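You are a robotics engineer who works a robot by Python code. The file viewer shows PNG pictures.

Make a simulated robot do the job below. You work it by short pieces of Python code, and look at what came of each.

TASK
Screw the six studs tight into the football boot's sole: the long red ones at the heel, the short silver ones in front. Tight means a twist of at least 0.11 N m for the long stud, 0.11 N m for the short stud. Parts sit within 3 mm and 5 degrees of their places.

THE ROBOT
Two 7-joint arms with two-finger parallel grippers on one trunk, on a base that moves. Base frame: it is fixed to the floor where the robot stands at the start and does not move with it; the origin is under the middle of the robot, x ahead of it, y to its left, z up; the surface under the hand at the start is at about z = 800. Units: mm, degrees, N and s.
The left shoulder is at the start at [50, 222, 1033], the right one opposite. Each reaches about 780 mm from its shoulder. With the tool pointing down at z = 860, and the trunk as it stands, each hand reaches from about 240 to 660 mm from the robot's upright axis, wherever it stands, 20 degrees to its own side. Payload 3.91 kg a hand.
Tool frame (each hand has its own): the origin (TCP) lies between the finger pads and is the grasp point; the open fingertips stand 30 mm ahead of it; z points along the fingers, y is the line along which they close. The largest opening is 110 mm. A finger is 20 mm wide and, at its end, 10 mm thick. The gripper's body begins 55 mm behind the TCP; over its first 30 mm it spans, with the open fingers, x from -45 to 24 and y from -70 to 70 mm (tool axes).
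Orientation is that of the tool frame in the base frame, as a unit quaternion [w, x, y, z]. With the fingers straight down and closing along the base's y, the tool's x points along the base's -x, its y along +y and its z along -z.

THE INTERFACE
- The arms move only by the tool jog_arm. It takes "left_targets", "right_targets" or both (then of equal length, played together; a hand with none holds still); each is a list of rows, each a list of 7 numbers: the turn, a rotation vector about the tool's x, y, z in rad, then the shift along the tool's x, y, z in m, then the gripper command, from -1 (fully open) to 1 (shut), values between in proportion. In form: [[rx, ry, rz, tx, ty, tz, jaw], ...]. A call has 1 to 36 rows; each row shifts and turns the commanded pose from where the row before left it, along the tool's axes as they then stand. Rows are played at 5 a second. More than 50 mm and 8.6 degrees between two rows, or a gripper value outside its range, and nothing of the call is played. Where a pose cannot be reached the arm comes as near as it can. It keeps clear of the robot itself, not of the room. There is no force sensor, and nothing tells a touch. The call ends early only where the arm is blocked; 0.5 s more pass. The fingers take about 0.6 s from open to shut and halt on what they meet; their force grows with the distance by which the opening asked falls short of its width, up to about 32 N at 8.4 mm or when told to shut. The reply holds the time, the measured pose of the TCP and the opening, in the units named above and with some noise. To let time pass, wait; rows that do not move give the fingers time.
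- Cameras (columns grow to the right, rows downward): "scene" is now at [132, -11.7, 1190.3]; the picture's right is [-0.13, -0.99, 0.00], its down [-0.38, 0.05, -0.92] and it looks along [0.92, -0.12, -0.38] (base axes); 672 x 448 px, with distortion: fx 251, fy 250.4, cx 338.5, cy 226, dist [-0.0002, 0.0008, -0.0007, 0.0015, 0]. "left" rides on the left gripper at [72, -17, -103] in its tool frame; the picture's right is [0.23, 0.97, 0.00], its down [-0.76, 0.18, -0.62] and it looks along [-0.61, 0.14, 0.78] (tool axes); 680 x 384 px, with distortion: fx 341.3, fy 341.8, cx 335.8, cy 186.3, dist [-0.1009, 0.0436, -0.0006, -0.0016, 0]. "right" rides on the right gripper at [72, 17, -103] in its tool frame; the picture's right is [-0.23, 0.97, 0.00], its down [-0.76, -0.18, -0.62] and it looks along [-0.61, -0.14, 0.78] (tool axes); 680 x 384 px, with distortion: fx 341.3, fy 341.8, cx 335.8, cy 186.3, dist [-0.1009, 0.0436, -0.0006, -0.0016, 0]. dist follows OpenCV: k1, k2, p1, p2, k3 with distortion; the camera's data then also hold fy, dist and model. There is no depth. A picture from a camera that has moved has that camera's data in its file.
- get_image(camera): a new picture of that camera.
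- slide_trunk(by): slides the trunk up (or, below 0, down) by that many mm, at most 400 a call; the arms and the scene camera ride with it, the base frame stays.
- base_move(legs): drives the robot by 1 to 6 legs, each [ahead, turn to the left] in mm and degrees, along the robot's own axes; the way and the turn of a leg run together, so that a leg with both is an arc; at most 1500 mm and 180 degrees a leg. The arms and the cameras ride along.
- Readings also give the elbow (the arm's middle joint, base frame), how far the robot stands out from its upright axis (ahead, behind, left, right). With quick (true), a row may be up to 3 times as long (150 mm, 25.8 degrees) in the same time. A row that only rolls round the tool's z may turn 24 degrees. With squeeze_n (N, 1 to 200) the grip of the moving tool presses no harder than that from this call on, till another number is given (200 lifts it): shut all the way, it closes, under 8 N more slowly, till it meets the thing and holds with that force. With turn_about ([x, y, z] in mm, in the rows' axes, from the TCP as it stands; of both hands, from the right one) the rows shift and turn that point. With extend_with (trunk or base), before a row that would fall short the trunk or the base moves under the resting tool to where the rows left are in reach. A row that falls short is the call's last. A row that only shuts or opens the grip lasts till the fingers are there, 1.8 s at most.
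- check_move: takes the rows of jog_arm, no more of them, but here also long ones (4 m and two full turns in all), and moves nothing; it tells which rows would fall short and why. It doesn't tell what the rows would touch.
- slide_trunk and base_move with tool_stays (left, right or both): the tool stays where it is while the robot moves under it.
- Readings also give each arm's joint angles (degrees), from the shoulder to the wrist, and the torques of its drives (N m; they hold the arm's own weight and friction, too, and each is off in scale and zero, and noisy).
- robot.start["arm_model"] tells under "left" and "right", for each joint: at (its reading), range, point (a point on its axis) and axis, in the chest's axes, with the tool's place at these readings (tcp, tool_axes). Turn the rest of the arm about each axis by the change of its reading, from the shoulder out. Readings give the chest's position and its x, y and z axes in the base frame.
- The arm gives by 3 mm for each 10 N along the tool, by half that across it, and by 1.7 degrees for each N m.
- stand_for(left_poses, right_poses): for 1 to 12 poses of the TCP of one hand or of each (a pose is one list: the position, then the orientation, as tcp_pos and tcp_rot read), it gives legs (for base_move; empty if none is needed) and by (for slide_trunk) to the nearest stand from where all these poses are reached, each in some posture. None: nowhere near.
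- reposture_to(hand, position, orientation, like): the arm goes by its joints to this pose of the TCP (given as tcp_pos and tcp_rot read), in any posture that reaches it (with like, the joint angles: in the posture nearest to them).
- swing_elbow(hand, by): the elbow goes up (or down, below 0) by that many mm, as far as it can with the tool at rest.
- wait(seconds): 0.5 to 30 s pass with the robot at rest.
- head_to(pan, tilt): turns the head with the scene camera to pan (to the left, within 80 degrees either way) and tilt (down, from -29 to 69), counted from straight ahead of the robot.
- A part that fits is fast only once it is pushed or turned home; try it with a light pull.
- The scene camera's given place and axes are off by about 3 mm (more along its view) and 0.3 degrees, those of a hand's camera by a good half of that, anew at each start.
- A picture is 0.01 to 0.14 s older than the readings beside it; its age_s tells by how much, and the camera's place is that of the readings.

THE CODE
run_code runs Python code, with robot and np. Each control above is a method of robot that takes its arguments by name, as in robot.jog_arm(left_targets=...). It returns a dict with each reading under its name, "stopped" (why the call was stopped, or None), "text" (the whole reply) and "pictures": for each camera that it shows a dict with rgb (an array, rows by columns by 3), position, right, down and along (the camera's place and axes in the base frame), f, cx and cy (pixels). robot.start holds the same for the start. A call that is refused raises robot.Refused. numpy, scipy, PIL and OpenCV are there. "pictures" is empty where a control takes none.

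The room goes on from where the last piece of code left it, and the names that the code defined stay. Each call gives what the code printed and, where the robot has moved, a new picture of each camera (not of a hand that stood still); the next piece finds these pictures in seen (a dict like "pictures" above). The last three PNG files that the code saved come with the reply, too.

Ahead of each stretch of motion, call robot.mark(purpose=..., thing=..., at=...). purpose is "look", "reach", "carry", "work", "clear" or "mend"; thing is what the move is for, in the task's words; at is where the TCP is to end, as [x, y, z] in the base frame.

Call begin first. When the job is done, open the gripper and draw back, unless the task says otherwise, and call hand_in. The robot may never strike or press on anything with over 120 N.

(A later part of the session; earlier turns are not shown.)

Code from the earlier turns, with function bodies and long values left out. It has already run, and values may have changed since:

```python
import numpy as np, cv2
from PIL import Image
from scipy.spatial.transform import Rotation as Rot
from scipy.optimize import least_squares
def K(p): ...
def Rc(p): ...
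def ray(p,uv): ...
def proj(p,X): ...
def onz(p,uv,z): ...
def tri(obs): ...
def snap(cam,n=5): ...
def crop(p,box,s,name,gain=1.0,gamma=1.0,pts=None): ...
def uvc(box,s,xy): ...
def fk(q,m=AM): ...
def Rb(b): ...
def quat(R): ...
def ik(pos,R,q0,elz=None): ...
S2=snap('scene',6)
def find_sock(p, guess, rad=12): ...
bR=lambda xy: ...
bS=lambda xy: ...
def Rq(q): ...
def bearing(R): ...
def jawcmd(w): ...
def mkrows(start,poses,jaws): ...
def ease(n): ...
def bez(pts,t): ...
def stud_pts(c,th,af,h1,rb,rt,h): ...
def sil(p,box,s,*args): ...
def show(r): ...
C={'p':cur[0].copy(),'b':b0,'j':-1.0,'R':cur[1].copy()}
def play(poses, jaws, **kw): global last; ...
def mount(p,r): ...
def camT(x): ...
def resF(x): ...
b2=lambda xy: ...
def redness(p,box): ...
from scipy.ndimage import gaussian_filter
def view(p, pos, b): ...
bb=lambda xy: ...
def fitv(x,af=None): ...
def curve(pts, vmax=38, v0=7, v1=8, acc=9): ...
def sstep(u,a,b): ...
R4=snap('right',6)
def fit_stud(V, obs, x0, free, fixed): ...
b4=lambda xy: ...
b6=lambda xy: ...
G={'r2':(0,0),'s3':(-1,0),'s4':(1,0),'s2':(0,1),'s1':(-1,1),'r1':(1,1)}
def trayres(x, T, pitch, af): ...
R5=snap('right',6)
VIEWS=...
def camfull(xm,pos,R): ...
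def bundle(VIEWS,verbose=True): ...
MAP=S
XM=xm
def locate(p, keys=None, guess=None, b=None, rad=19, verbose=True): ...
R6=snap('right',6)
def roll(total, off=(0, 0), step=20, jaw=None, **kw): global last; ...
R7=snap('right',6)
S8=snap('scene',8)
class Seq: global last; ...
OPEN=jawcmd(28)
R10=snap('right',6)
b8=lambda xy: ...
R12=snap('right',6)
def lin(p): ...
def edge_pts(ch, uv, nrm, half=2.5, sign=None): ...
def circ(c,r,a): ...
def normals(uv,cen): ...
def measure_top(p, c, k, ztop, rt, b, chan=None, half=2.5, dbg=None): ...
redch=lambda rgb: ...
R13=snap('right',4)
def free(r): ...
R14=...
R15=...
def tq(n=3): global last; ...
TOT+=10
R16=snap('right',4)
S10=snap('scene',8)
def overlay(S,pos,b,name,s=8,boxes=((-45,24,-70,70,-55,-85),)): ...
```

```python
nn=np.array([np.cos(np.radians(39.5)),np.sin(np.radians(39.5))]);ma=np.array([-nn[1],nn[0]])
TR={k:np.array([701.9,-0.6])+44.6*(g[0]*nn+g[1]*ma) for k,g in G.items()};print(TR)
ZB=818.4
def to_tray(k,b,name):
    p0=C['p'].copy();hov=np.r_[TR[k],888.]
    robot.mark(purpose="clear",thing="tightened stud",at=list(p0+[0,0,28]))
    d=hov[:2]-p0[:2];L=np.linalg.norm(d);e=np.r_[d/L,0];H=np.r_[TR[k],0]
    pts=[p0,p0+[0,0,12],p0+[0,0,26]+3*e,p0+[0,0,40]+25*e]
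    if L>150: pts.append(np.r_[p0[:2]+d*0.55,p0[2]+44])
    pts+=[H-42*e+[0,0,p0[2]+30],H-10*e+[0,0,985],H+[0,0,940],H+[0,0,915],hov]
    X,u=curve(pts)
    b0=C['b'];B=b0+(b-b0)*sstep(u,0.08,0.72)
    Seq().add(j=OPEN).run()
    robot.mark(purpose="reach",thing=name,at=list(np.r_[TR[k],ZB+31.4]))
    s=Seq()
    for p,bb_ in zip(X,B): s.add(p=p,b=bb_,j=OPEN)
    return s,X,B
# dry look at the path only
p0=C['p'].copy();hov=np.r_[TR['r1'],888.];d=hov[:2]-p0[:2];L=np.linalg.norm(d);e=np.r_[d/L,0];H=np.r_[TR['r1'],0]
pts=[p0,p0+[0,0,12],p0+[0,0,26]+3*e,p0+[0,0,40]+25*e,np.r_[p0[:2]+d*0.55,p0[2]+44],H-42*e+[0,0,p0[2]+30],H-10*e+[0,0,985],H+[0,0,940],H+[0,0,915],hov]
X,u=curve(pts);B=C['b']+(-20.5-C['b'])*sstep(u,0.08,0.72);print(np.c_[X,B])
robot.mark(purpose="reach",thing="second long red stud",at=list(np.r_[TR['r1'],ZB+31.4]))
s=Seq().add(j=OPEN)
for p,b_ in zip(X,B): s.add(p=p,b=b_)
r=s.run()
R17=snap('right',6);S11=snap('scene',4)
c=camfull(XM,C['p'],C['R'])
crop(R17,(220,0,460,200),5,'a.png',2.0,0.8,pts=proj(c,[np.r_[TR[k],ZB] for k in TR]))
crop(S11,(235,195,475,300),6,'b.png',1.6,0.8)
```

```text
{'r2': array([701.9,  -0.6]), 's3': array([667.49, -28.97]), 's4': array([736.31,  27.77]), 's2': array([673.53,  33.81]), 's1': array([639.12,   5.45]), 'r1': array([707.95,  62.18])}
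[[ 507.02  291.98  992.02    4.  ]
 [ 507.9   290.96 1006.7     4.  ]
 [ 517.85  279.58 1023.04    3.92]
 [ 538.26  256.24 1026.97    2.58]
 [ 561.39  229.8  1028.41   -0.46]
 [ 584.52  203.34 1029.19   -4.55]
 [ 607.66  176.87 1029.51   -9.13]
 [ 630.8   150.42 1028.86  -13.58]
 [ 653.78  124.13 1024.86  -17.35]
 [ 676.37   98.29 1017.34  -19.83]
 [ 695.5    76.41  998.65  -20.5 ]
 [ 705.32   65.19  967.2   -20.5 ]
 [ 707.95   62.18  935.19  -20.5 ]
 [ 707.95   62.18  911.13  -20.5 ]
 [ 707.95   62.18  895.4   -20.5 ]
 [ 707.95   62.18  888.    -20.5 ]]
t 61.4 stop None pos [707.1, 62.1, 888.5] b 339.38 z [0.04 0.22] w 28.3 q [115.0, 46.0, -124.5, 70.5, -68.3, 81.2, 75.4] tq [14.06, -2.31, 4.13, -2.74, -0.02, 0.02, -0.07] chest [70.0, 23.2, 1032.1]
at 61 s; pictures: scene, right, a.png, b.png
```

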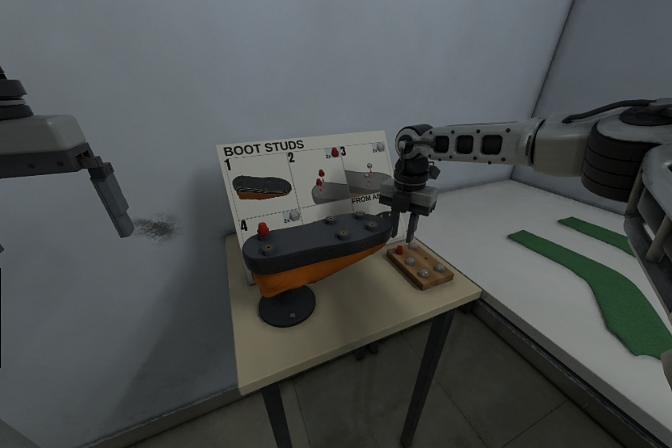

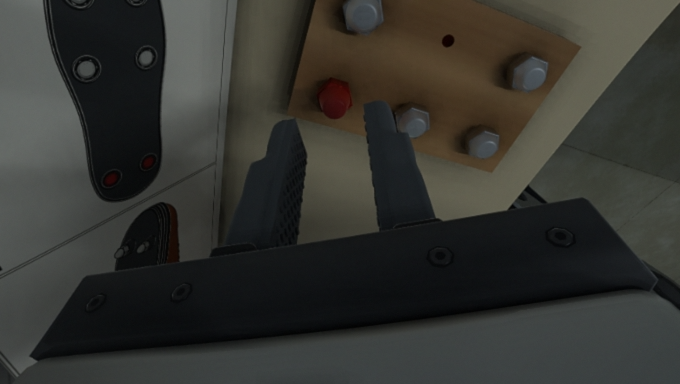

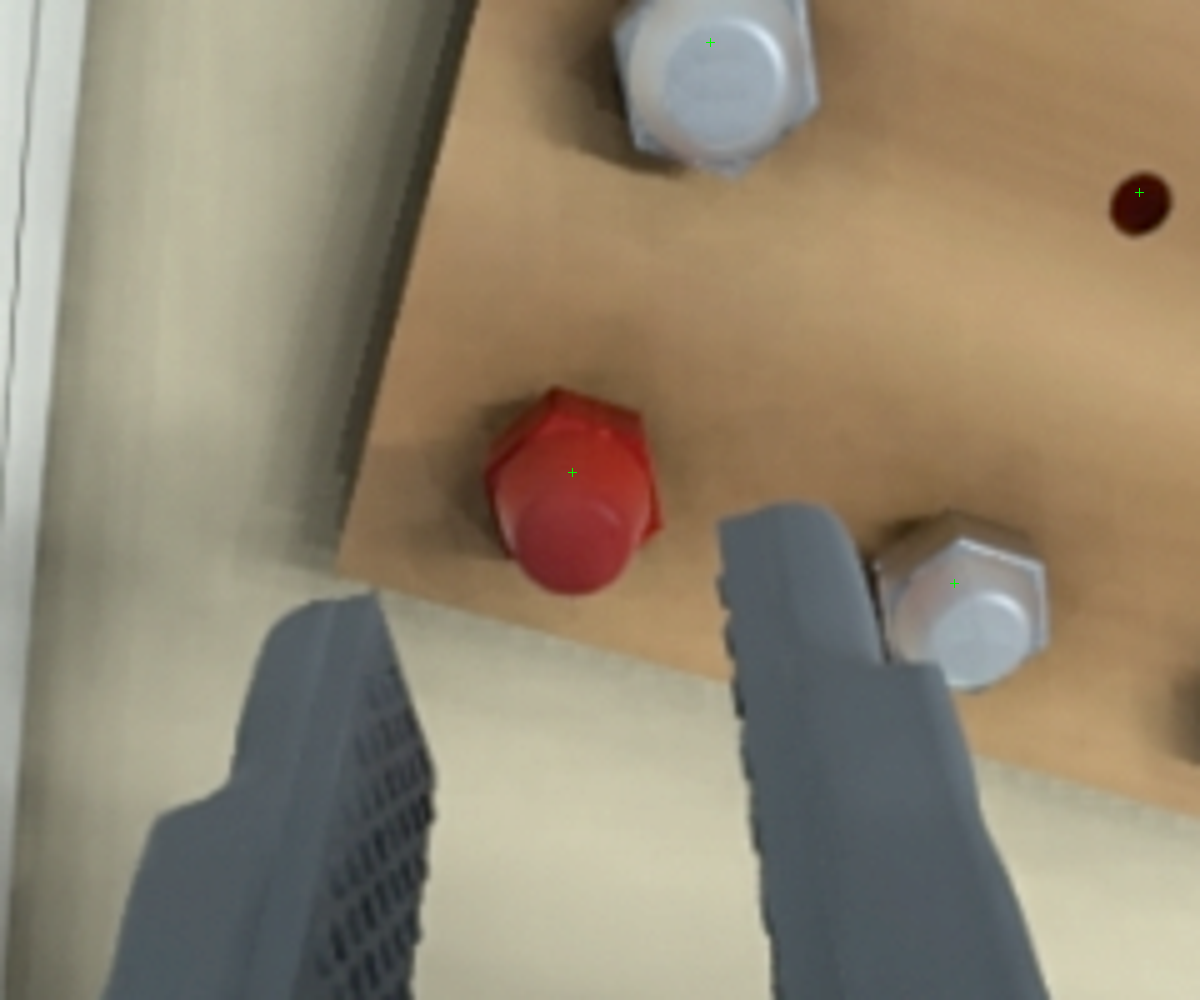

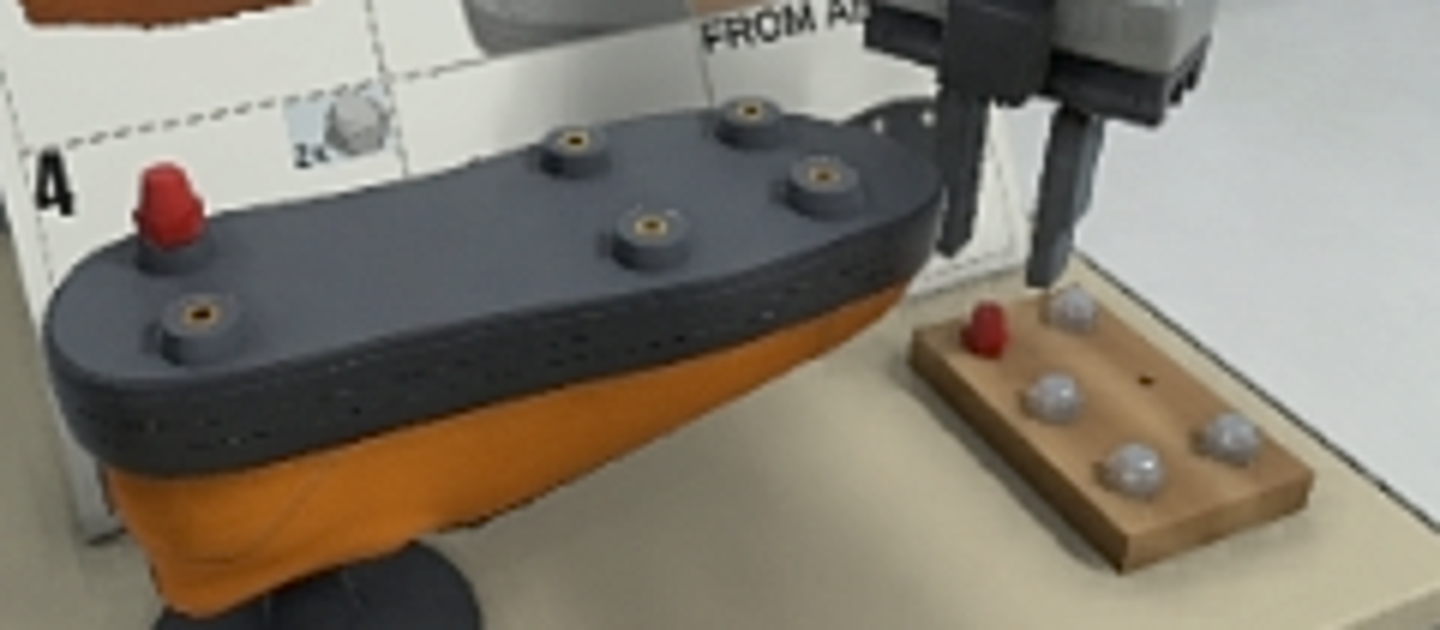

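```python
DIM={'r':dict(af=17,h1=7,rb=7.7,rt=5.6,h=18),'s':dict(af=17,h1=7,rb=7.7,rt=5.8,h=13)}
def poly_edges(c,cen,th,kind,edges=range(6),level=1,n=5):
    D=DIM[kind];hx,_=stud_pts(cen,th,D['af'],D['h1'],D['rb'],D['rt'],D['h']);H=hx[6:] if level else hx[:6]
    P=[];N=[]
    cuv=proj(c,H.mean(0))[0]
    for i in edges:
        a,b=H[i],H[(i+1)%6];t=np.linspace(0.2,0.8,n)[:,None];uv=proj(c,a+(b-a)*t);P.append(uv);N.append(normals(uv,cuv))
    return np.vstack(P),np.vstack(N)
def inside_sil(c,cen,th,kind,uv,m=0.8,hexlow=True):
    D=DIM[kind];hx,cn=stud_pts(cen,th,D['af'],D['h1'],D['rb'],D['rt'],D['h'])
    out=np.zeros(len(uv),bool)
    for P3,mm in (([(cn,-m)]+([(hx,0.5)] if hexlow else []))):
        h=cv2.convexHull(proj(c,P3).astype(np.float32))
        out|=np.array([cv2.pointPolygonTest(h,(float(u),float(v)),True)>mm for u,v in uv])
    return out
def model_edges(c,cen,th,kind):
    if kind=='s':
        P,N=poly_edges(c,cen,th,kind);keep=~inside_sil(c,cen,th,kind,P,hexlow=False)
        return P,N,keep
    P1,N1=poly_edges(c,cen,th,kind,level=0);P2,N2=poly_edges(c,cen,th,kind,level=1)
    T=np.array(cen)+[0,0,DIM[kind]['h']];uv=proj(c,circ(T,DIM[kind]['rt'],np.linspace(0,2*np.pi,24,endpoint=False)));N3=normals(uv,proj(c,T)[0])
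    P=np.vstack([P1,P2]);keep=~inside_sil(c,cen,th,kind,P)
    D=DIM[kind];hx,cn=stud_pts(cen,th,D['af'],D['h1'],D['rb'],D['rt'],D['h']);k3=np.ones(24,bool)
    for P3,mm in ((cn,0.3),(hx,-0.8)):
        h=cv2.convexHull(proj(c,P3).astype(np.float32));k3&=np.array([cv2.pointPolygonTest(h,(float(u),float(v)),True)<mm for u,v in uv])
    return np.vstack([P,uv]),np.vstack([N1,N2,N3]),np.r_[keep,k3]
def fit_tray_stud(p,c,cen,th,kind,mask=None):
    rgb=p['rgb'].astype(float)
    ch=[gaussian_filter(rgb[...,0]-rgb[...,1],0.3)] if kind=='r' else [rgb[...,2]-0.6*rgb[...,0]]
    x=np.array([cen[0],cen[1],th],float)
    for half in (4,2.5,1.5,1.5):
        P,N,keep=model_edges(c,[x[0],x[1],cen[2]],x[2],kind)
        keep&=(P[:,1]>3)&(P[:,0]>3)&(P[:,0]<676)
        if mask is not None: keep&=mask(P)
        e,stg=edge_pts(ch,P[keep],N[keep],half,sign=-1)
        def f(x):
            P,N,_=model_edges(c,[x[0],x[1],cen[2]],x[2],kind);return np.r_[((e-P[keep])*N[keep]).sum(1)-x[3],x[3]*1.0] if len(x)>3 else None
        s=least_squares(f,np.r_[x[:3],0],loss='soft_l1',f_scale=0.3);x=s.x[:3]
    return x,e,float(np.median(np.abs(s.fun))),s.x[3]
def finger_free(w):
    c=camfull(XM,np.zeros(3),np.eye(3));polys=[]
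    for sg in (-1,1):
        P=np.array([[x,sg*(w/2+y),z] for x in (-11,11) for y,z in ((-0.5,31),(11,31),(-0.5,-40),(17,-40),(17,12))]);polys.append(cv2.convexHull(proj(c,P).astype(np.float32)))
    return lambda P:np.array([all(cv2.pointPolygonTest(h,(float(u),float(v)),True)<-1.5 for h in polys) for u,v in P])
c=camfull(XM,C['p'],C['R']);E=[];F={}
for k in ('r1','s4','s2','s1','s3'):
    x,e,m,gro=fit_tray_stud(R17,c,np.r_[TR[k],ZB],189.5,k[0],finger_free(28));E.append(e);F[k]=x;print(k,x,x[:2]-TR[k],len(e),round(m,2),round(gro,2))
crop(R17,(300,0,560,170),5,'a.png',2.0,0.8,pts=np.vstack(E))
def hole(p,g,rad=10):
    u0,v0=int(round(g[0])),int(round(g[1]));a=p['rgb'][v0-rad:v0+rad+1,u0-rad:u0+rad+1].astype(float).mean(2)
    w=np.clip((np.median(a)*0.8-a),0,np.median(a)*0.4);yy,xx=np.mgrid[-rad:rad+1,-rad:rad+1];return np.array([u0+(w*xx).sum()/w.sum(),v0+(w*yy).sum()/w.sum()])
print(onz(c,hole(R17,proj(c,np.r_[TR['r2'],ZB])[0]),ZB)[:2]-TR['r2'])
```

```text
r1 [707.74  61.93 187.59] [-0.21 -0.26] 32 0.16 -0.5
s4 [735.33  28.13 188.35] [-0.99  0.36] 19 0.09 0.16
s2 [672.8   33.75 189.47] [-0.74 -0.06] 11 0.05 0.05
s1 [637.94   5.62 188.88] [-1.17  0.17] 22 0.12 0.2
s3 [665.39 -28.59 188.37] [-2.1   0.38] 22 0.08 0.14
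[-1.12  0.39]
at 61 s; pictures: a.png
```

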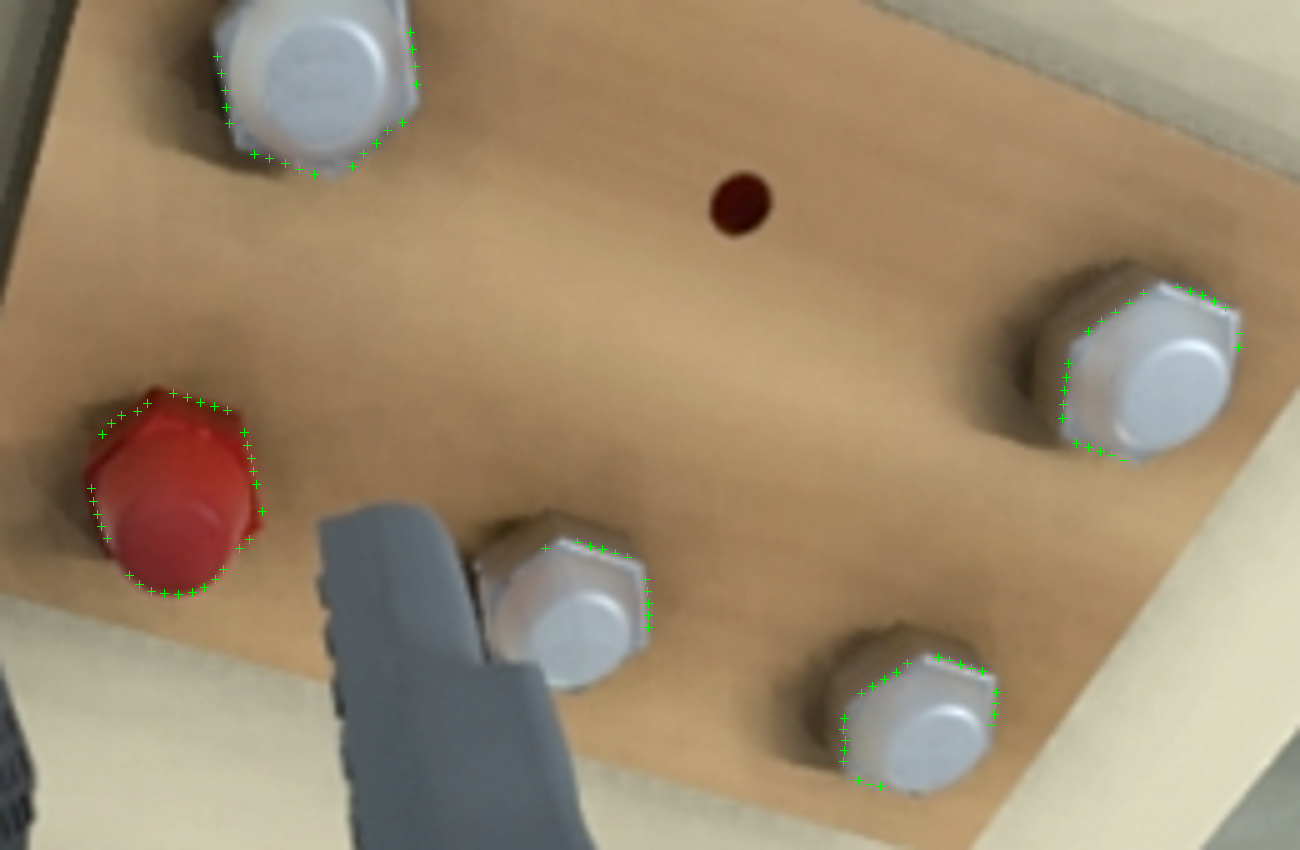

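```python
def grasp(xy,b,z=849.6):
    p0=C['p'].copy();b0=C['b'];tgt=np.r_[xy,z];s=Seq()
    for t in (0.3,0.62,0.87,1.0): s.add(p=bez([p0,tgt+[0,0,20],tgt],t),b=b0+(b-b0)*min(1,t*1.5))
    s.add();s.add(j=1)
    return s.run()
r=grasp([707.6,62.0],-21.5)
R18=snap('right',4)
crop(R18,(275,50,395,185),8,'a.png',2.2,0.8)
```

```text
t 63.0 stop None pos [706.6, 61.2, 850.4] b 338.55 z [0.06 0.34] w 16.2 q [109.7, 47.2, -122.5, 71.5, -71.2, 77.8, 77.2] tq [14.13, -2.1, 4.41, -2.46, 0.03, 0.16, -0.15] chest [69.9, 23.3, 1032.5]
at 63 s; pictures: scene, right, a.png
```

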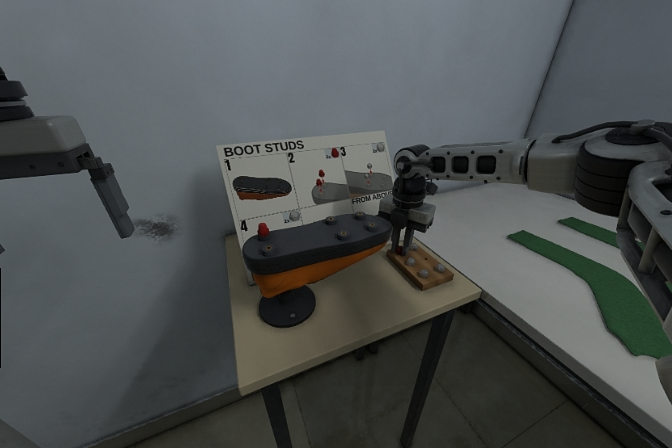

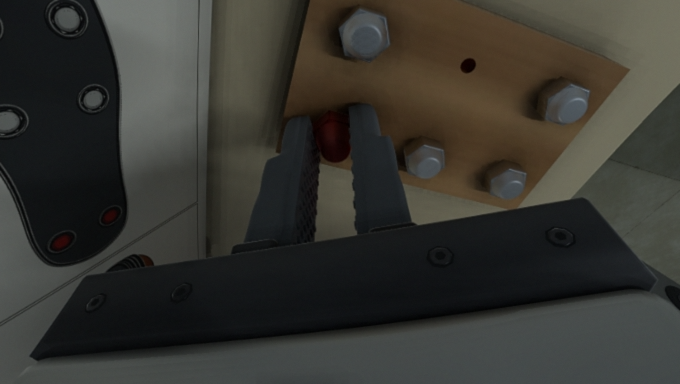

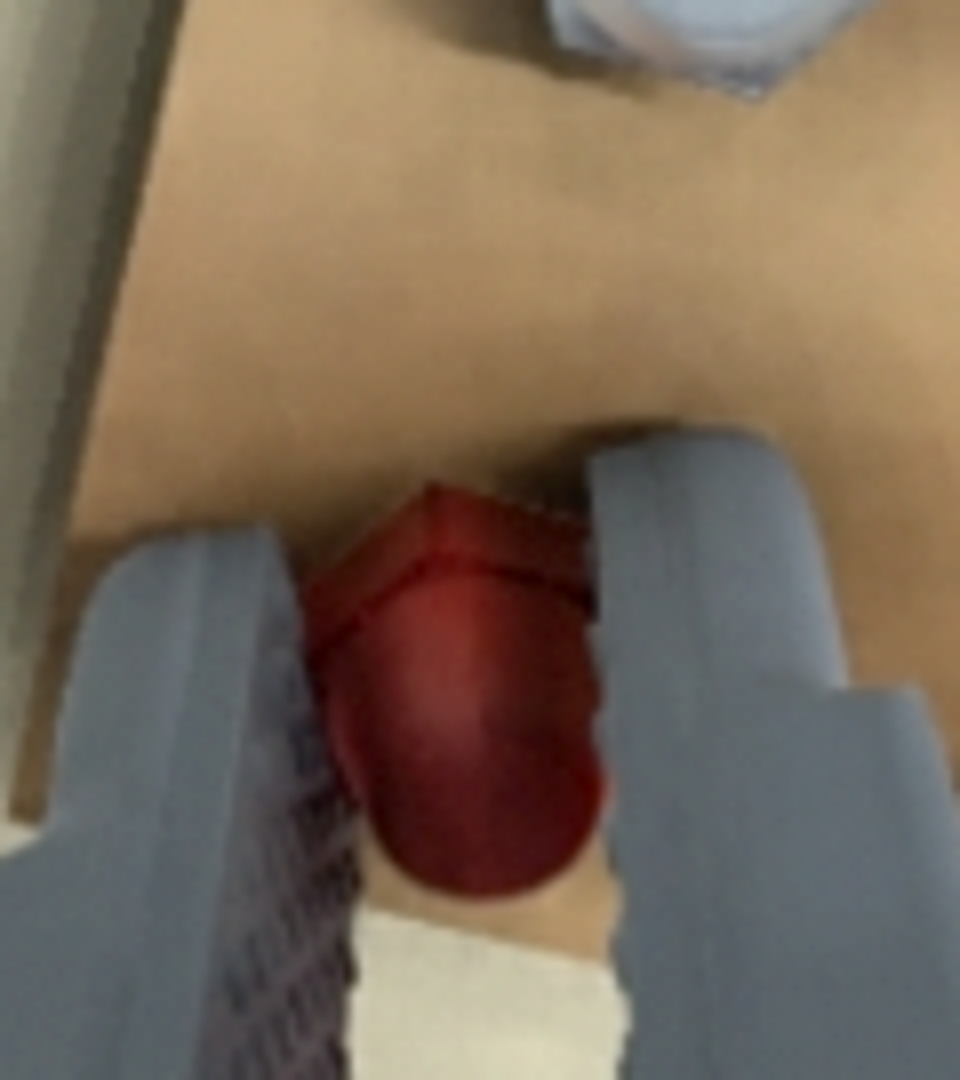

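```python
def tray_hand(p,F,keys,w=16.2,holes={}):
    # hand position (commanded-frame map F) from the other studs and empty holes
    g=C['p'].copy();c=camfull(XM,g,C['R']);obs=[]
    for k in keys:
        x,e,m,gro=fit_tray_stud(p,c,np.r_[F[k][:2],ZB],F[k][2],k[0],finger_free(w))
        obs.append((np.r_[F[k][:2],ZB+7],proj(c,np.r_[x[:2],ZB+7])[0]))
    for k,xy in holes.items(): obs.append((np.r_[xy,ZB],hole(p,proj(c,np.r_[xy,ZB])[0],14)))
    def f(x):
        c=camfull(XM,g+x[:3],Rot.from_rotvec(np.radians(x[3:])).as_matrix()@C['R'])
        return np.r_[((proj(c,[o[0] for o in obs])-np.array([o[1] for o in obs]))/0.25).ravel(),x[:3]/2,x[3:]/0.2]
    s=least_squares(f,np.zeros(6));print('tray hand',s.x,'chi2 %.1f'%(s.fun**2).sum());return g+s.x[:3]
ph=tray_hand(R18,F,['s4','s1','s3'])
INH=C['R'].T@(np.r_[F['r1'][:2],ZB]-ph);print('in hand',INH)
def carry(k,b,name,hz=66):
    p0=C['p'].copy();hov=MAP[k]+[0,0,hz];d=hov[:2]-p0[:2];L=np.linalg.norm(d);e=np.r_[d/L,0];H=np.r_[p0[:2],0]
    pts=[p0,p0+[0,0,25],p0+[0,0,60],H+3*e+[0,0,965],H+24*e+[0,0,1015],H+60*e+[0,0,1033]]
    if L>170: pts.append(H+(L-55)*e+[0,0,1034])
    pts.append(hov)
    X,u=curve(pts,vmax=30 if L>200 else 22,acc=8)
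    i0=int(np.argmax(X[:,2]>905));n=len(X)-i0
    w=np.minimum(np.minimum(np.arange(n)+1.0,n-np.arange(n)-0.4),2.2);w=np.r_[np.zeros(i0),np.cumsum(w)/w.sum()]
    B=C['b']+(b-C['b'])*w;print(len(X),'rows, max turn',np.abs(np.diff(B)).max())
    s=Seq()
    for p,b_ in zip(X,B): s.add(p=p,b=b_)
    robot.mark(purpose="carry",thing=name,at=list(MAP[k]+[0,0,35]))
    return s,np.c_[X,B]
s,T=carry('H1',250,"second long red stud to the near heel socket");print(T)
assert np.abs(np.diff(T[:,3])).max()<25
r=s.run(quick=True)
R19=snap('right',6)
pt,ob=locate(R19,['H1','M1','M2','T1'])
crop(R19,(275,50,395,185),8,'a.png',2.2,0.8)
```

```text
tray hand [ 0.04 -1.21  1.18  0.04  0.03  0.13] chi2 1.5
in hand [-0.32 -1.09 32.38]
19 rows, max turn 18.90189873417725
[[ 707.6    62.    856.32  -21.5 ]
 [ 707.6    62.    870.72  -21.5 ]
 [ 707.6    62.    892.81  -21.5 ]
 [ 707.47   62.11  921.61  -12.91]
 [ 706.3    63.1   950.38    4.28]
 [ 703.27   65.66  978.85   23.18]
 [ 694.71   72.89 1005.3    42.08]
 [ 679.21   85.99 1025.27   60.98]
 [ 658.38  103.6  1033.06   79.88]
 [ 636.38  122.19 1033.39   98.78]
 [ 614.38  140.79 1033.62  117.69]
 [ 592.38  159.38 1033.79  136.59]
 [ 570.38  177.98 1033.9   155.49]
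 [ 548.38  196.57 1033.97  174.39]
 [ 526.38  215.17 1034.    193.29]
 [ 504.41  233.74 1033.21  212.2 ]
 [ 487.32  248.18 1027.81  231.1 ]
 [ 476.16  257.62 1023.09  244.84]
 [ 470.55  262.36 1020.81  250.  ]]
t 67.3 stop None pos [470.6, 263.7, 1020.2] b 250.05 z [ 0.06 -0.09] w 16.2 q [111.2, 17.1, -87.1, 77.3, -72.1, 103.2, -149.9] tq [15.34, 0.95, 4.74, -1.98, -0.01, 0.23, -0.15] chest [69.2, 23.3, 1033.7]
locate ['H1', 'M2'] pos [ 470.76  263.69 1022.79] minus cmd [0.2  1.33 1.98] rot [-0.   -0.    0.02] chi2 0.1
at 67 s; pictures: scene, right, a.png
```

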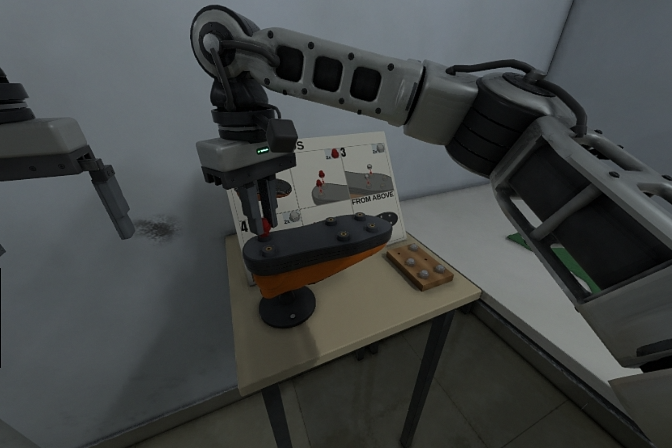

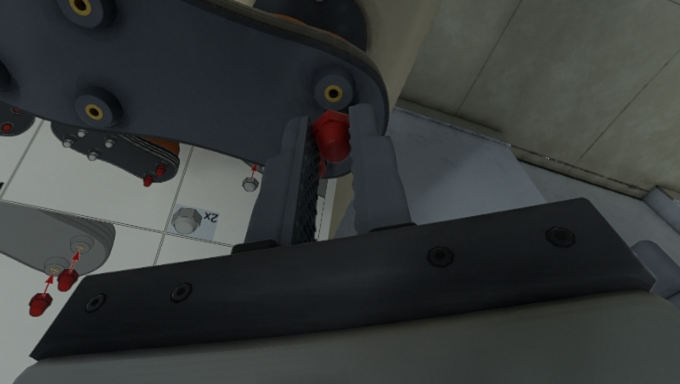

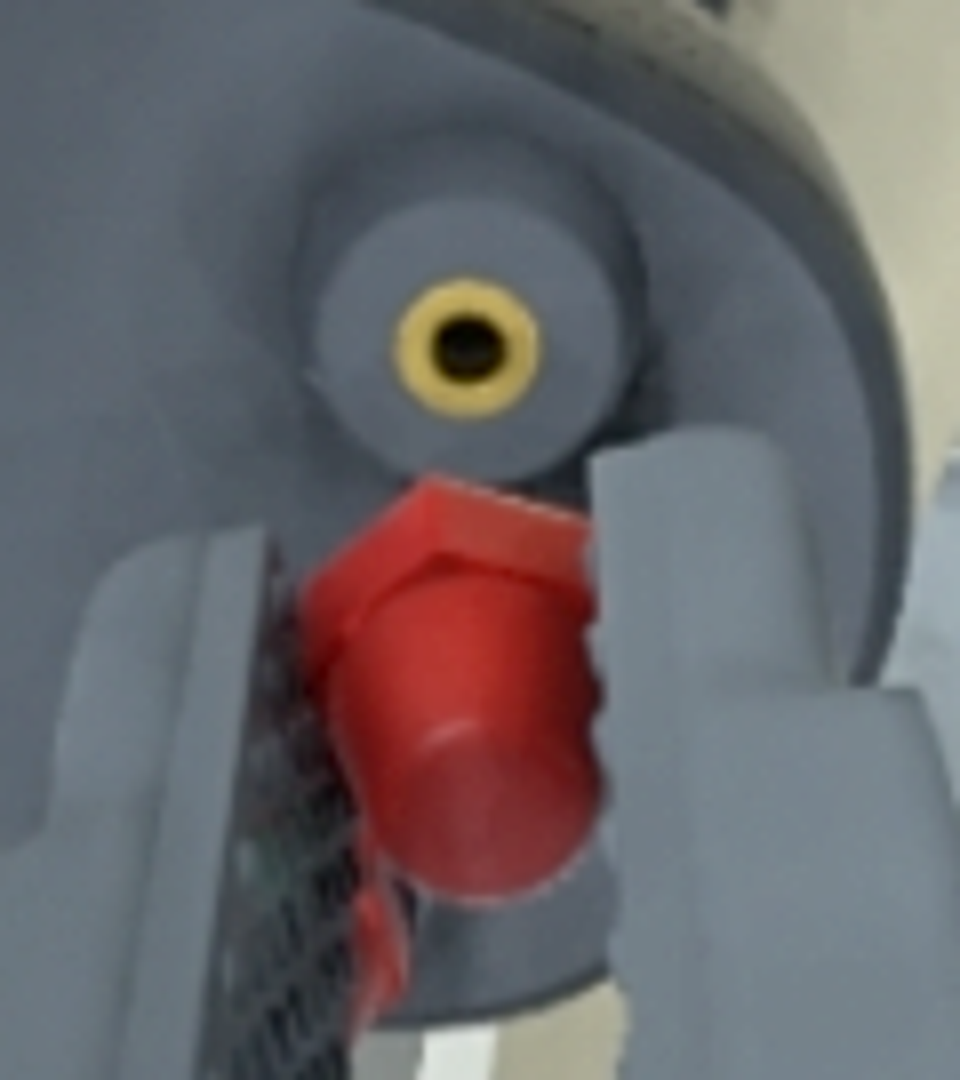

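```python
def getobs(p,pos,b,keys,rad=19):
    c=camfull(XM,np.array(pos,float),Rb(b));return {k:find_sock(p,proj(c,MAP[k])[0],rad)[0] for k in keys}
def campos_tcp(p,b): return p['position']-Rb(b)@np.array([72,17,-103.])
extra=[(R6,[506.2,290.5,989.8],250,['H1','M2']),(R10,[507.5,292.7,989.0],230,['H1','M2']),(R12,[506.5,289.9,987.4],229.8,['H1','M2']),(R13,[505.8,291.5,986.3],193.7,['H1','M1','M2','T1']),(R14,[506.6,290.2,987.7],229.8,['H1','M2']),(R15,[506.1,291.7,986.1],230.1,['H1','M2']),(R19,[470.6,263.7,1020.2],250,['H1','M2'])]
V=list(VIEWS)
for p,pos,b,ks in extra:
    ct=campos_tcp(p,b);print(pos,ct)
    V.append(dict(pos=(np.array(pos)+ct)/2,b=b,obs=getobs(p,pos,b,ks,14 if p is R13 else 19)))
S,xm,ps=bundle(V)
c=camfull(XM,pt,Rb(250));a=np.linspace(0,2*np.pi,24,endpoint=False)
crop(R19,(50,0,400,140),4,'a.png',2.2,0.8,pts=proj(c,np.vstack([circ(MAP[k],r_,a) for k in ('H1','M1','M2') for r_ in (4.8,10)])))
```

```text
[506.2, 290.5, 989.8] [505.2  290.54 990.5 ]
[507.5, 292.7, 989.0] [507.8  290.13 989.4 ]
[506.5, 289.9, 987.4] [505.06 289.02 987.2 ]
[505.8, 291.5, 986.3] [505.18 290.84 986.1 ]
[506.6, 290.2, 987.7] [505.96 288.22 987.  ]
[506.1, 291.7, 986.1] [506.13 289.73 985.6 ]
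[470.6, 263.7, 1020.2] [ 470.4   264.04 1022.3 ]
chi2 27.1 n 54 mount [ 0.51  0.93  0.71  0.09 -0.16 -0.11  0.95 -0.39] tilt [-0.05 -0.04]
H1 [470.39 261.77 955.14]
H2 [506.15 290.69 955.09]
M1 [543.63 160.11 955.15]
M2 [587.91 196.02 955.09]
T1 [586.04 117.21 955.14]
T2 [622.55 146.79 955.09]
view 0 [ 552.61  148.63 1040.34] [ 0.31 -0.27 -0.26 -0.02 -0.03 -0.04]
view 1 [ 507.    291.67 1021.46] [-0.2  -0.33 -0.34 -0.    0.02 -0.02]
view 2 [505.1  290.91 992.17] [-0.7  -0.29 -0.53  0.02  0.04 -0.  ]
view 3 [505.85 290.03 989.54] [ 0.15 -0.49 -0.61  0.02  0.02  0.02]
view 4 [507.4  291.32 989.  ] [-0.25 -0.09 -0.2   0.01  0.02 -0.04]
view 5 [505.7  290.79 987.35] [-0.08  1.33  0.05  0.03 -0.    0.04]
view 6 [505.91 290.85 986.69] [ 0.42 -0.32  0.49  0.04 -0.07  0.01]
view 7 [506.1  289.6  987.37] [-0.18  0.39  0.02  0.   -0.01  0.06]
view 8 [506.37 291.16 986.2 ] [ 0.26  0.45  0.35 -0.01 -0.01 -0.07]
view 9 [ 470.77  263.51 1021.99] [ 0.27 -0.37  0.74 -0.06 -0.08 -0.  ]
at 67 s; pictures: a.png
```

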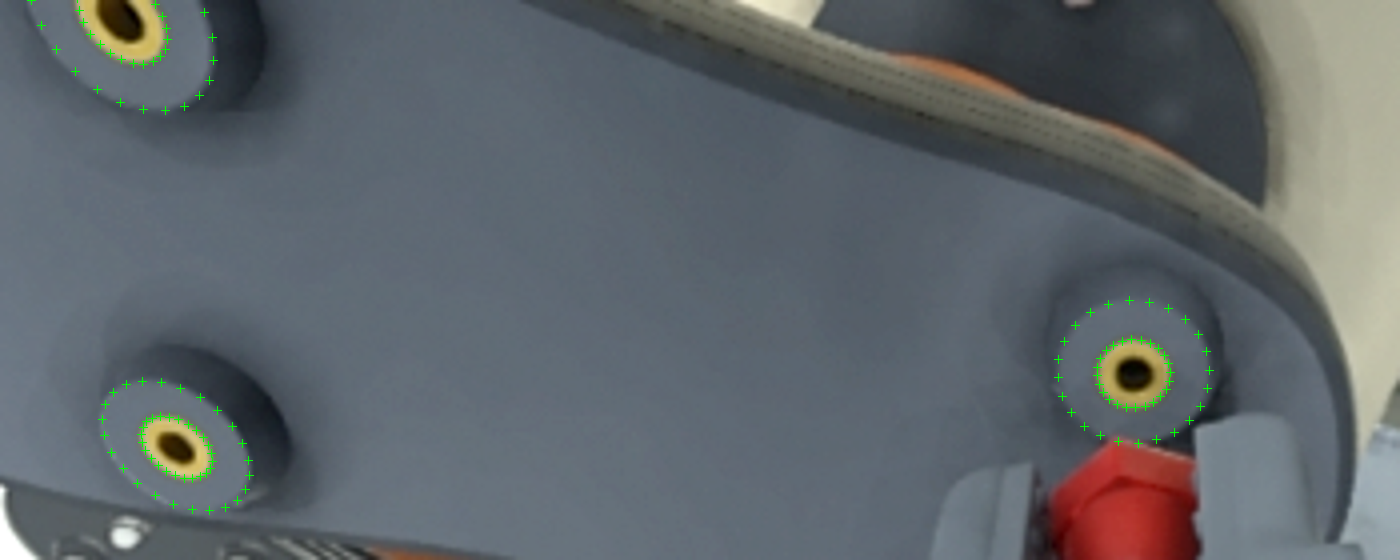

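```python
MAP=S;XM=xm
def inhand(vtx_uv,cz):
    # base centre in the tool frame from the near base corner of the hex
    c=camfull(XM,np.zeros(3),np.eye(3));o,d=ray(c,vtx_uv);P=o+d*(cz-o[2])/d[2];return P-[9.75,0,0]
print('first',inhand(b8((430,495)),30.9),'now',inhand(b8((433,473)),32.3))
def locate2(p,k,keys,guess=None,arc=(-42,42),dbg=None,rad=19,ring=False):
    g=C['p'].copy() if guess is None else np.array(guess,float);b=C['b']
    c=camfull(XM,g,Rb(b));obs={}
    for q in keys:
        uv=proj(c,MAP[q])[0]
        if 16<uv[0]<664 and 12<uv[1]<235: obs[q]=find_sock(p,uv,rad)[0]
    a=np.radians(b+np.linspace(arc[0],arc[1],15));A=circ(MAP[k],10,a);gray=[p['rgb'].astype(float).mean(2)]
    x=np.zeros(6);cam=lambda x:camfull(XM,g+x[:3],Rot.from_rotvec(np.radians(x[3:])).as_matrix()@Rb(b));e=None
    for it,half in enumerate((None,2.2,1.3)):
        if half:
            uv=proj(cam(x),A);n=normals(uv,proj(cam(x),MAP[k])[0]);e,stg=edge_pts(gray,uv,n,half,sign=1)
        def f(x):
            c=cam(x);r=[x[:3]/1.5,x[3:]/[0.12,0.12,0.2]]
            if obs: r.append(((proj(c,[MAP[q] for q in obs])-np.array(list(obs.values())))/0.25).ravel())
            if e is not None: r.append((((e-proj(c,A))*n).sum(1)+0.15)/0.5)
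            return np.concatenate(r)
        s=least_squares(f,x,loss='soft_l1');x=s.x
        if it==0: x0=x.copy()
    print('locate2',list(obs),'pos',g+x[:3],'minus cmd',g+x[:3]-C['p'],'without rim',g+x0[:3]-C['p'],'rot',x[3:],'chi2 %.1f'%(s.fun**2).sum())
    if dbg: crop(p,(290,80,380,180),10,dbg,2.6,0.7,pts=np.vstack([e]))
    return g+x[:3]
INH=inhand(b8((433,473)),32.3)
pt,_=locate(R19,['H1','M2'])
def lower(k,pt,INH,gap=8):
    want=MAP[k]+[0,0,gap]-C['R']@INH;p0=C['p'].copy();tgt=p0+want-pt;s=Seq()
    for t in (0.3,0.62,0.87,1): s.add(p=bez([p0,tgt+[0,0,14],tgt],t))
    s.run();return want
want=lower('H1',pt,INH)
R20=snap('right',6)
pt=locate2(R20,'H1',['M1','M2'],guess=want,dbg='a.png');print('error',pt-want)
```

```text
first [-0.65 -0.16 30.9 ] now [-0.1   0.12 32.3 ]
locate ['H1', 'M2'] pos [ 470.77  263.34 1022.3 ] minus cmd [0.22 0.98 1.49] rot [-0.   -0.    0.04] chi2 0.1
t 68.4 stop None pos [469.6, 261.0, 992.1] b 249.89 z [ 0.22 -0.12] w 16.3 q [108.6, 19.0, -88.1, 81.7, -73.8, 100.3, -148.1] tq [14.55, 1.37, 4.33, -2.28, -0.15, 0.3, -0.12] chest [69.2, 23.4, 1033.7]
locate2 ['M1', 'M2'] pos [469.78 259.81 994.03] minus cmd [-0.47 -0.84  0.07] without rim [-0.56 -0.62  0.43] rot [ 0.02 -0.04 -0.04] chi2 4.5
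error [-0.69 -1.83 -1.41]
at 68 s; pictures: scene, right, a.png
```

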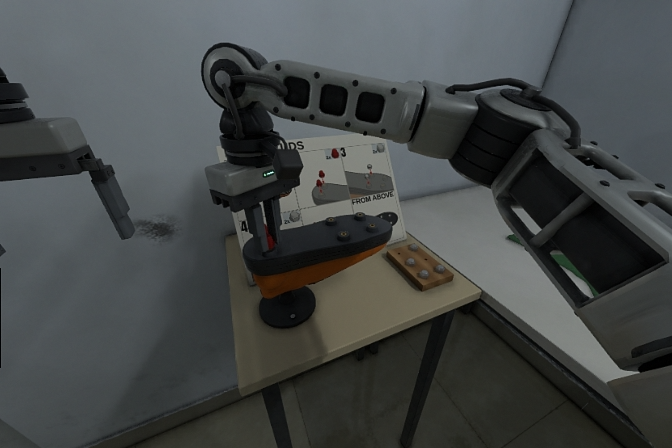

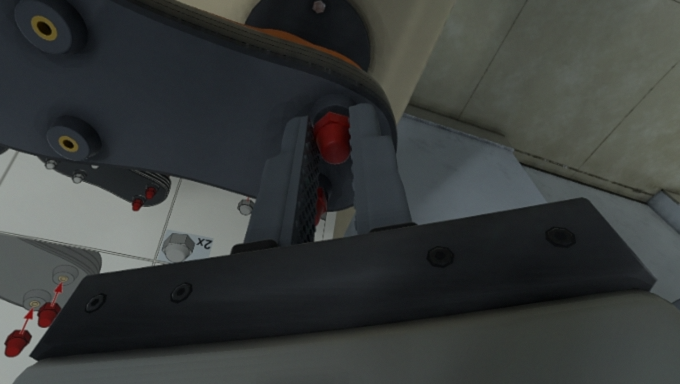

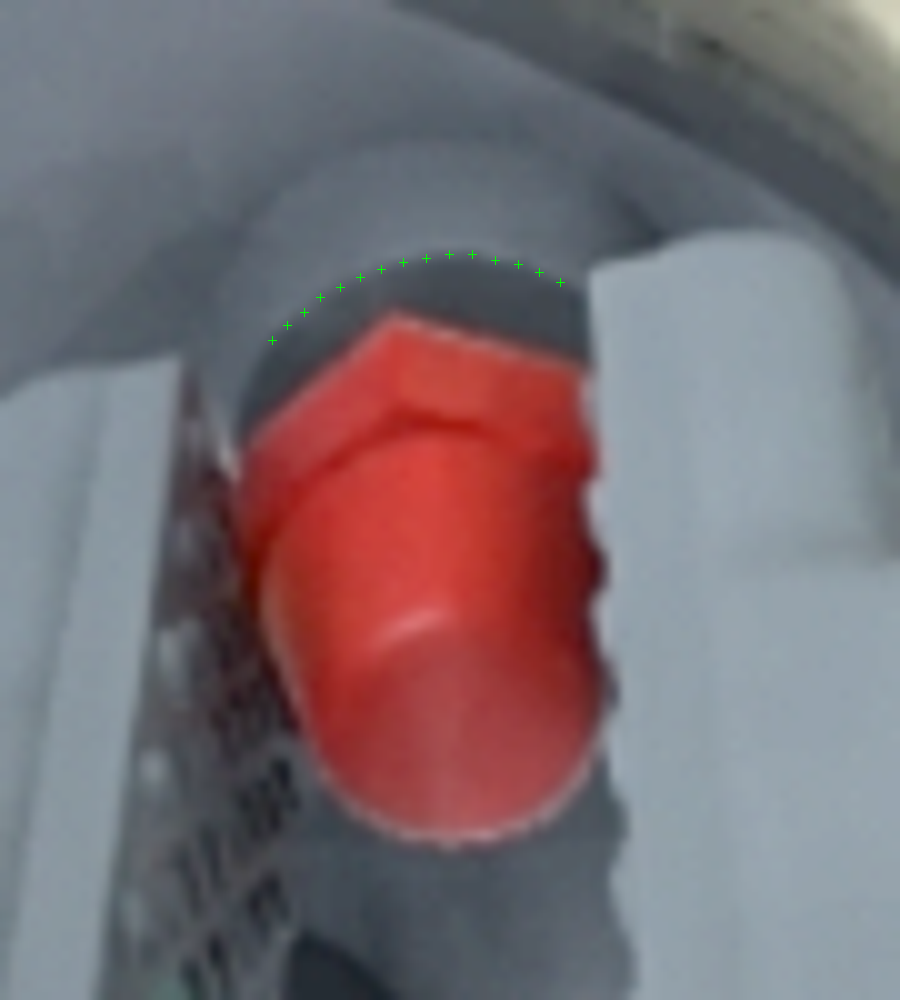

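```python
def set_in(k,pt,INH,gap=1.7):
    want=MAP[k]+[0,0,gap]-C['R']@INH;d=want-pt;p0=C['p'].copy();s=Seq()
    s.add(p=p0+[d[0],d[1],0.1*d[2]])
    for t in (0.4,0.7,1): s.add(p=p0+[d[0],d[1],t*d[2]])
    s.run();return want
robot.mark(purpose="work",thing="set the second long red stud into its socket and screw it tight",at=list(MAP['H1']+[0,0,32]))
want=set_in('H1',pt,INH)
R21=snap('right',6)
pt=locate2(R21,'H1',['M1','M2'],guess=want+[0,0,2],dbg='a.png');print('stud base minus socket',pt+C['R']@INH-MAP['H1'])
```

```text
t 69.4 stop None pos [469.8, 261.3, 990.3] b 249.80 z [ 0.26 -0.38] w 16.1 q [108.3, 18.7, -88.2, 81.4, -73.9, 100.3, -148.1] tq [11.93, 0.23, 3.57, -1.13, -0.07, -0.54, -0.06] chest [68.9, 22.8, 1033.9]
locate2 ['M1', 'M2'] pos [469.62 260.22 992.37] minus cmd [-1.31 -2.26  3.3 ] without rim [-1.05 -2.36  3.02] rot [-0.02 -0.02 -0.09] chi2 2.9
stud base minus socket [-0.84 -1.42  4.93]
at 69 s; pictures: scene, a.png
```

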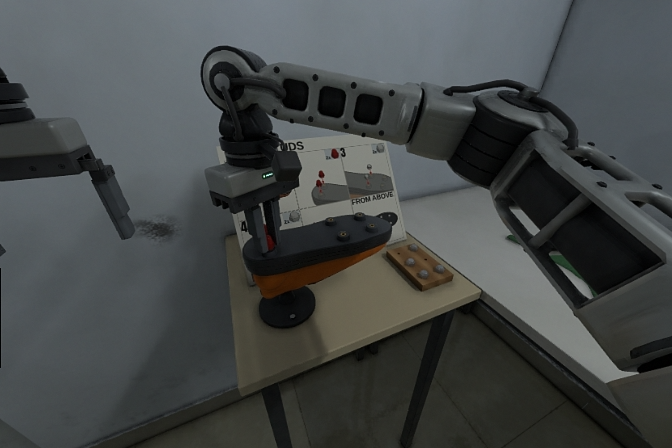

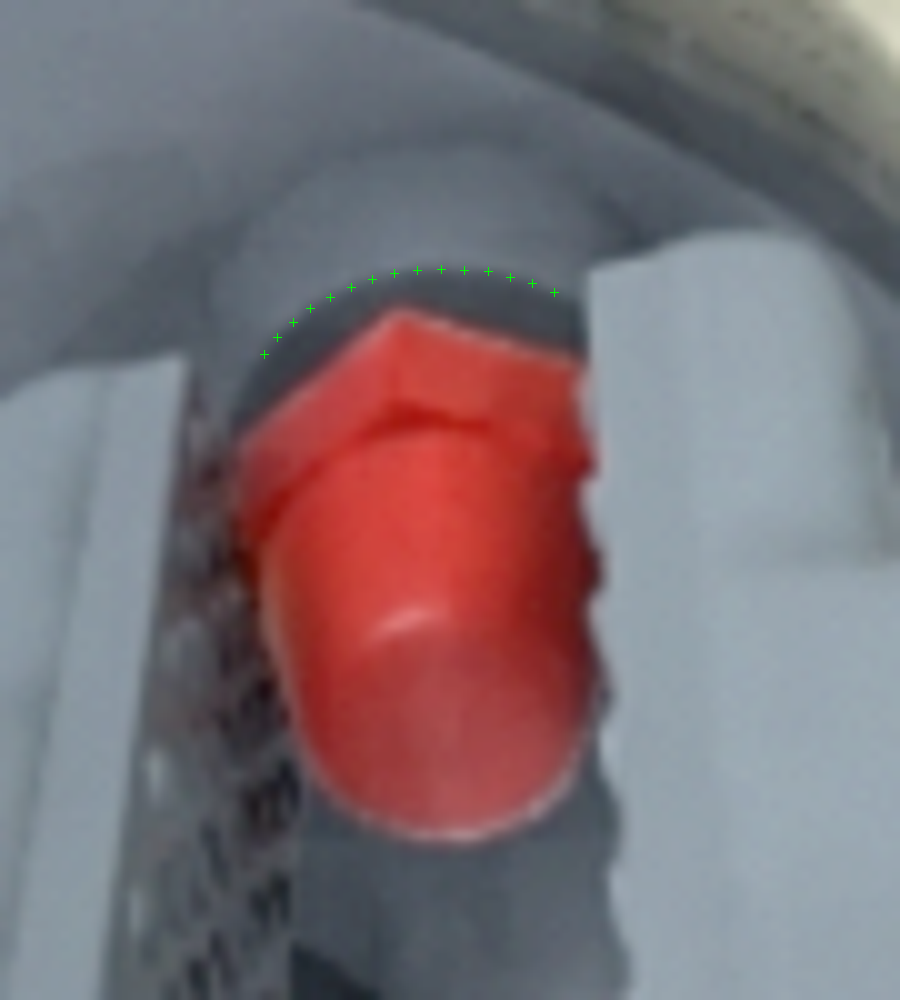

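```python
def strip(ps,name,box=(305,90,365,175),s=6,gain=2.4):
    ims=[]
    for p in ps:
        crop(p,box,s,'tmp.png',gain,0.7);a=np.array(Image.open('tmp.png'))
        for v in range(box[1]+10,box[3],10): a[int((v-box[1]+.5)*s),::4]=(0,255,0)
        ims.append(a)
    import os;os.remove('tmp.png')
    Image.fromarray(np.hstack(ims)).save(name)
strip([R18,R19,R20,R21],'a.png');strip([R4,R5,R6,R7],'b.png')
for p in (R19,R20,R21): print(campos_tcp(p,250))
S12=snap('scene',8);crop(S12,(245,215,295,270),16,'c.png',1.8,0.8)
```

```text
[ 470.4   264.04 1022.3 ]
[468.8  260.14 994.  ]
[469.4  260.34 991.4 ]
at 69 s; pictures: a.png, b.png, c.png
```

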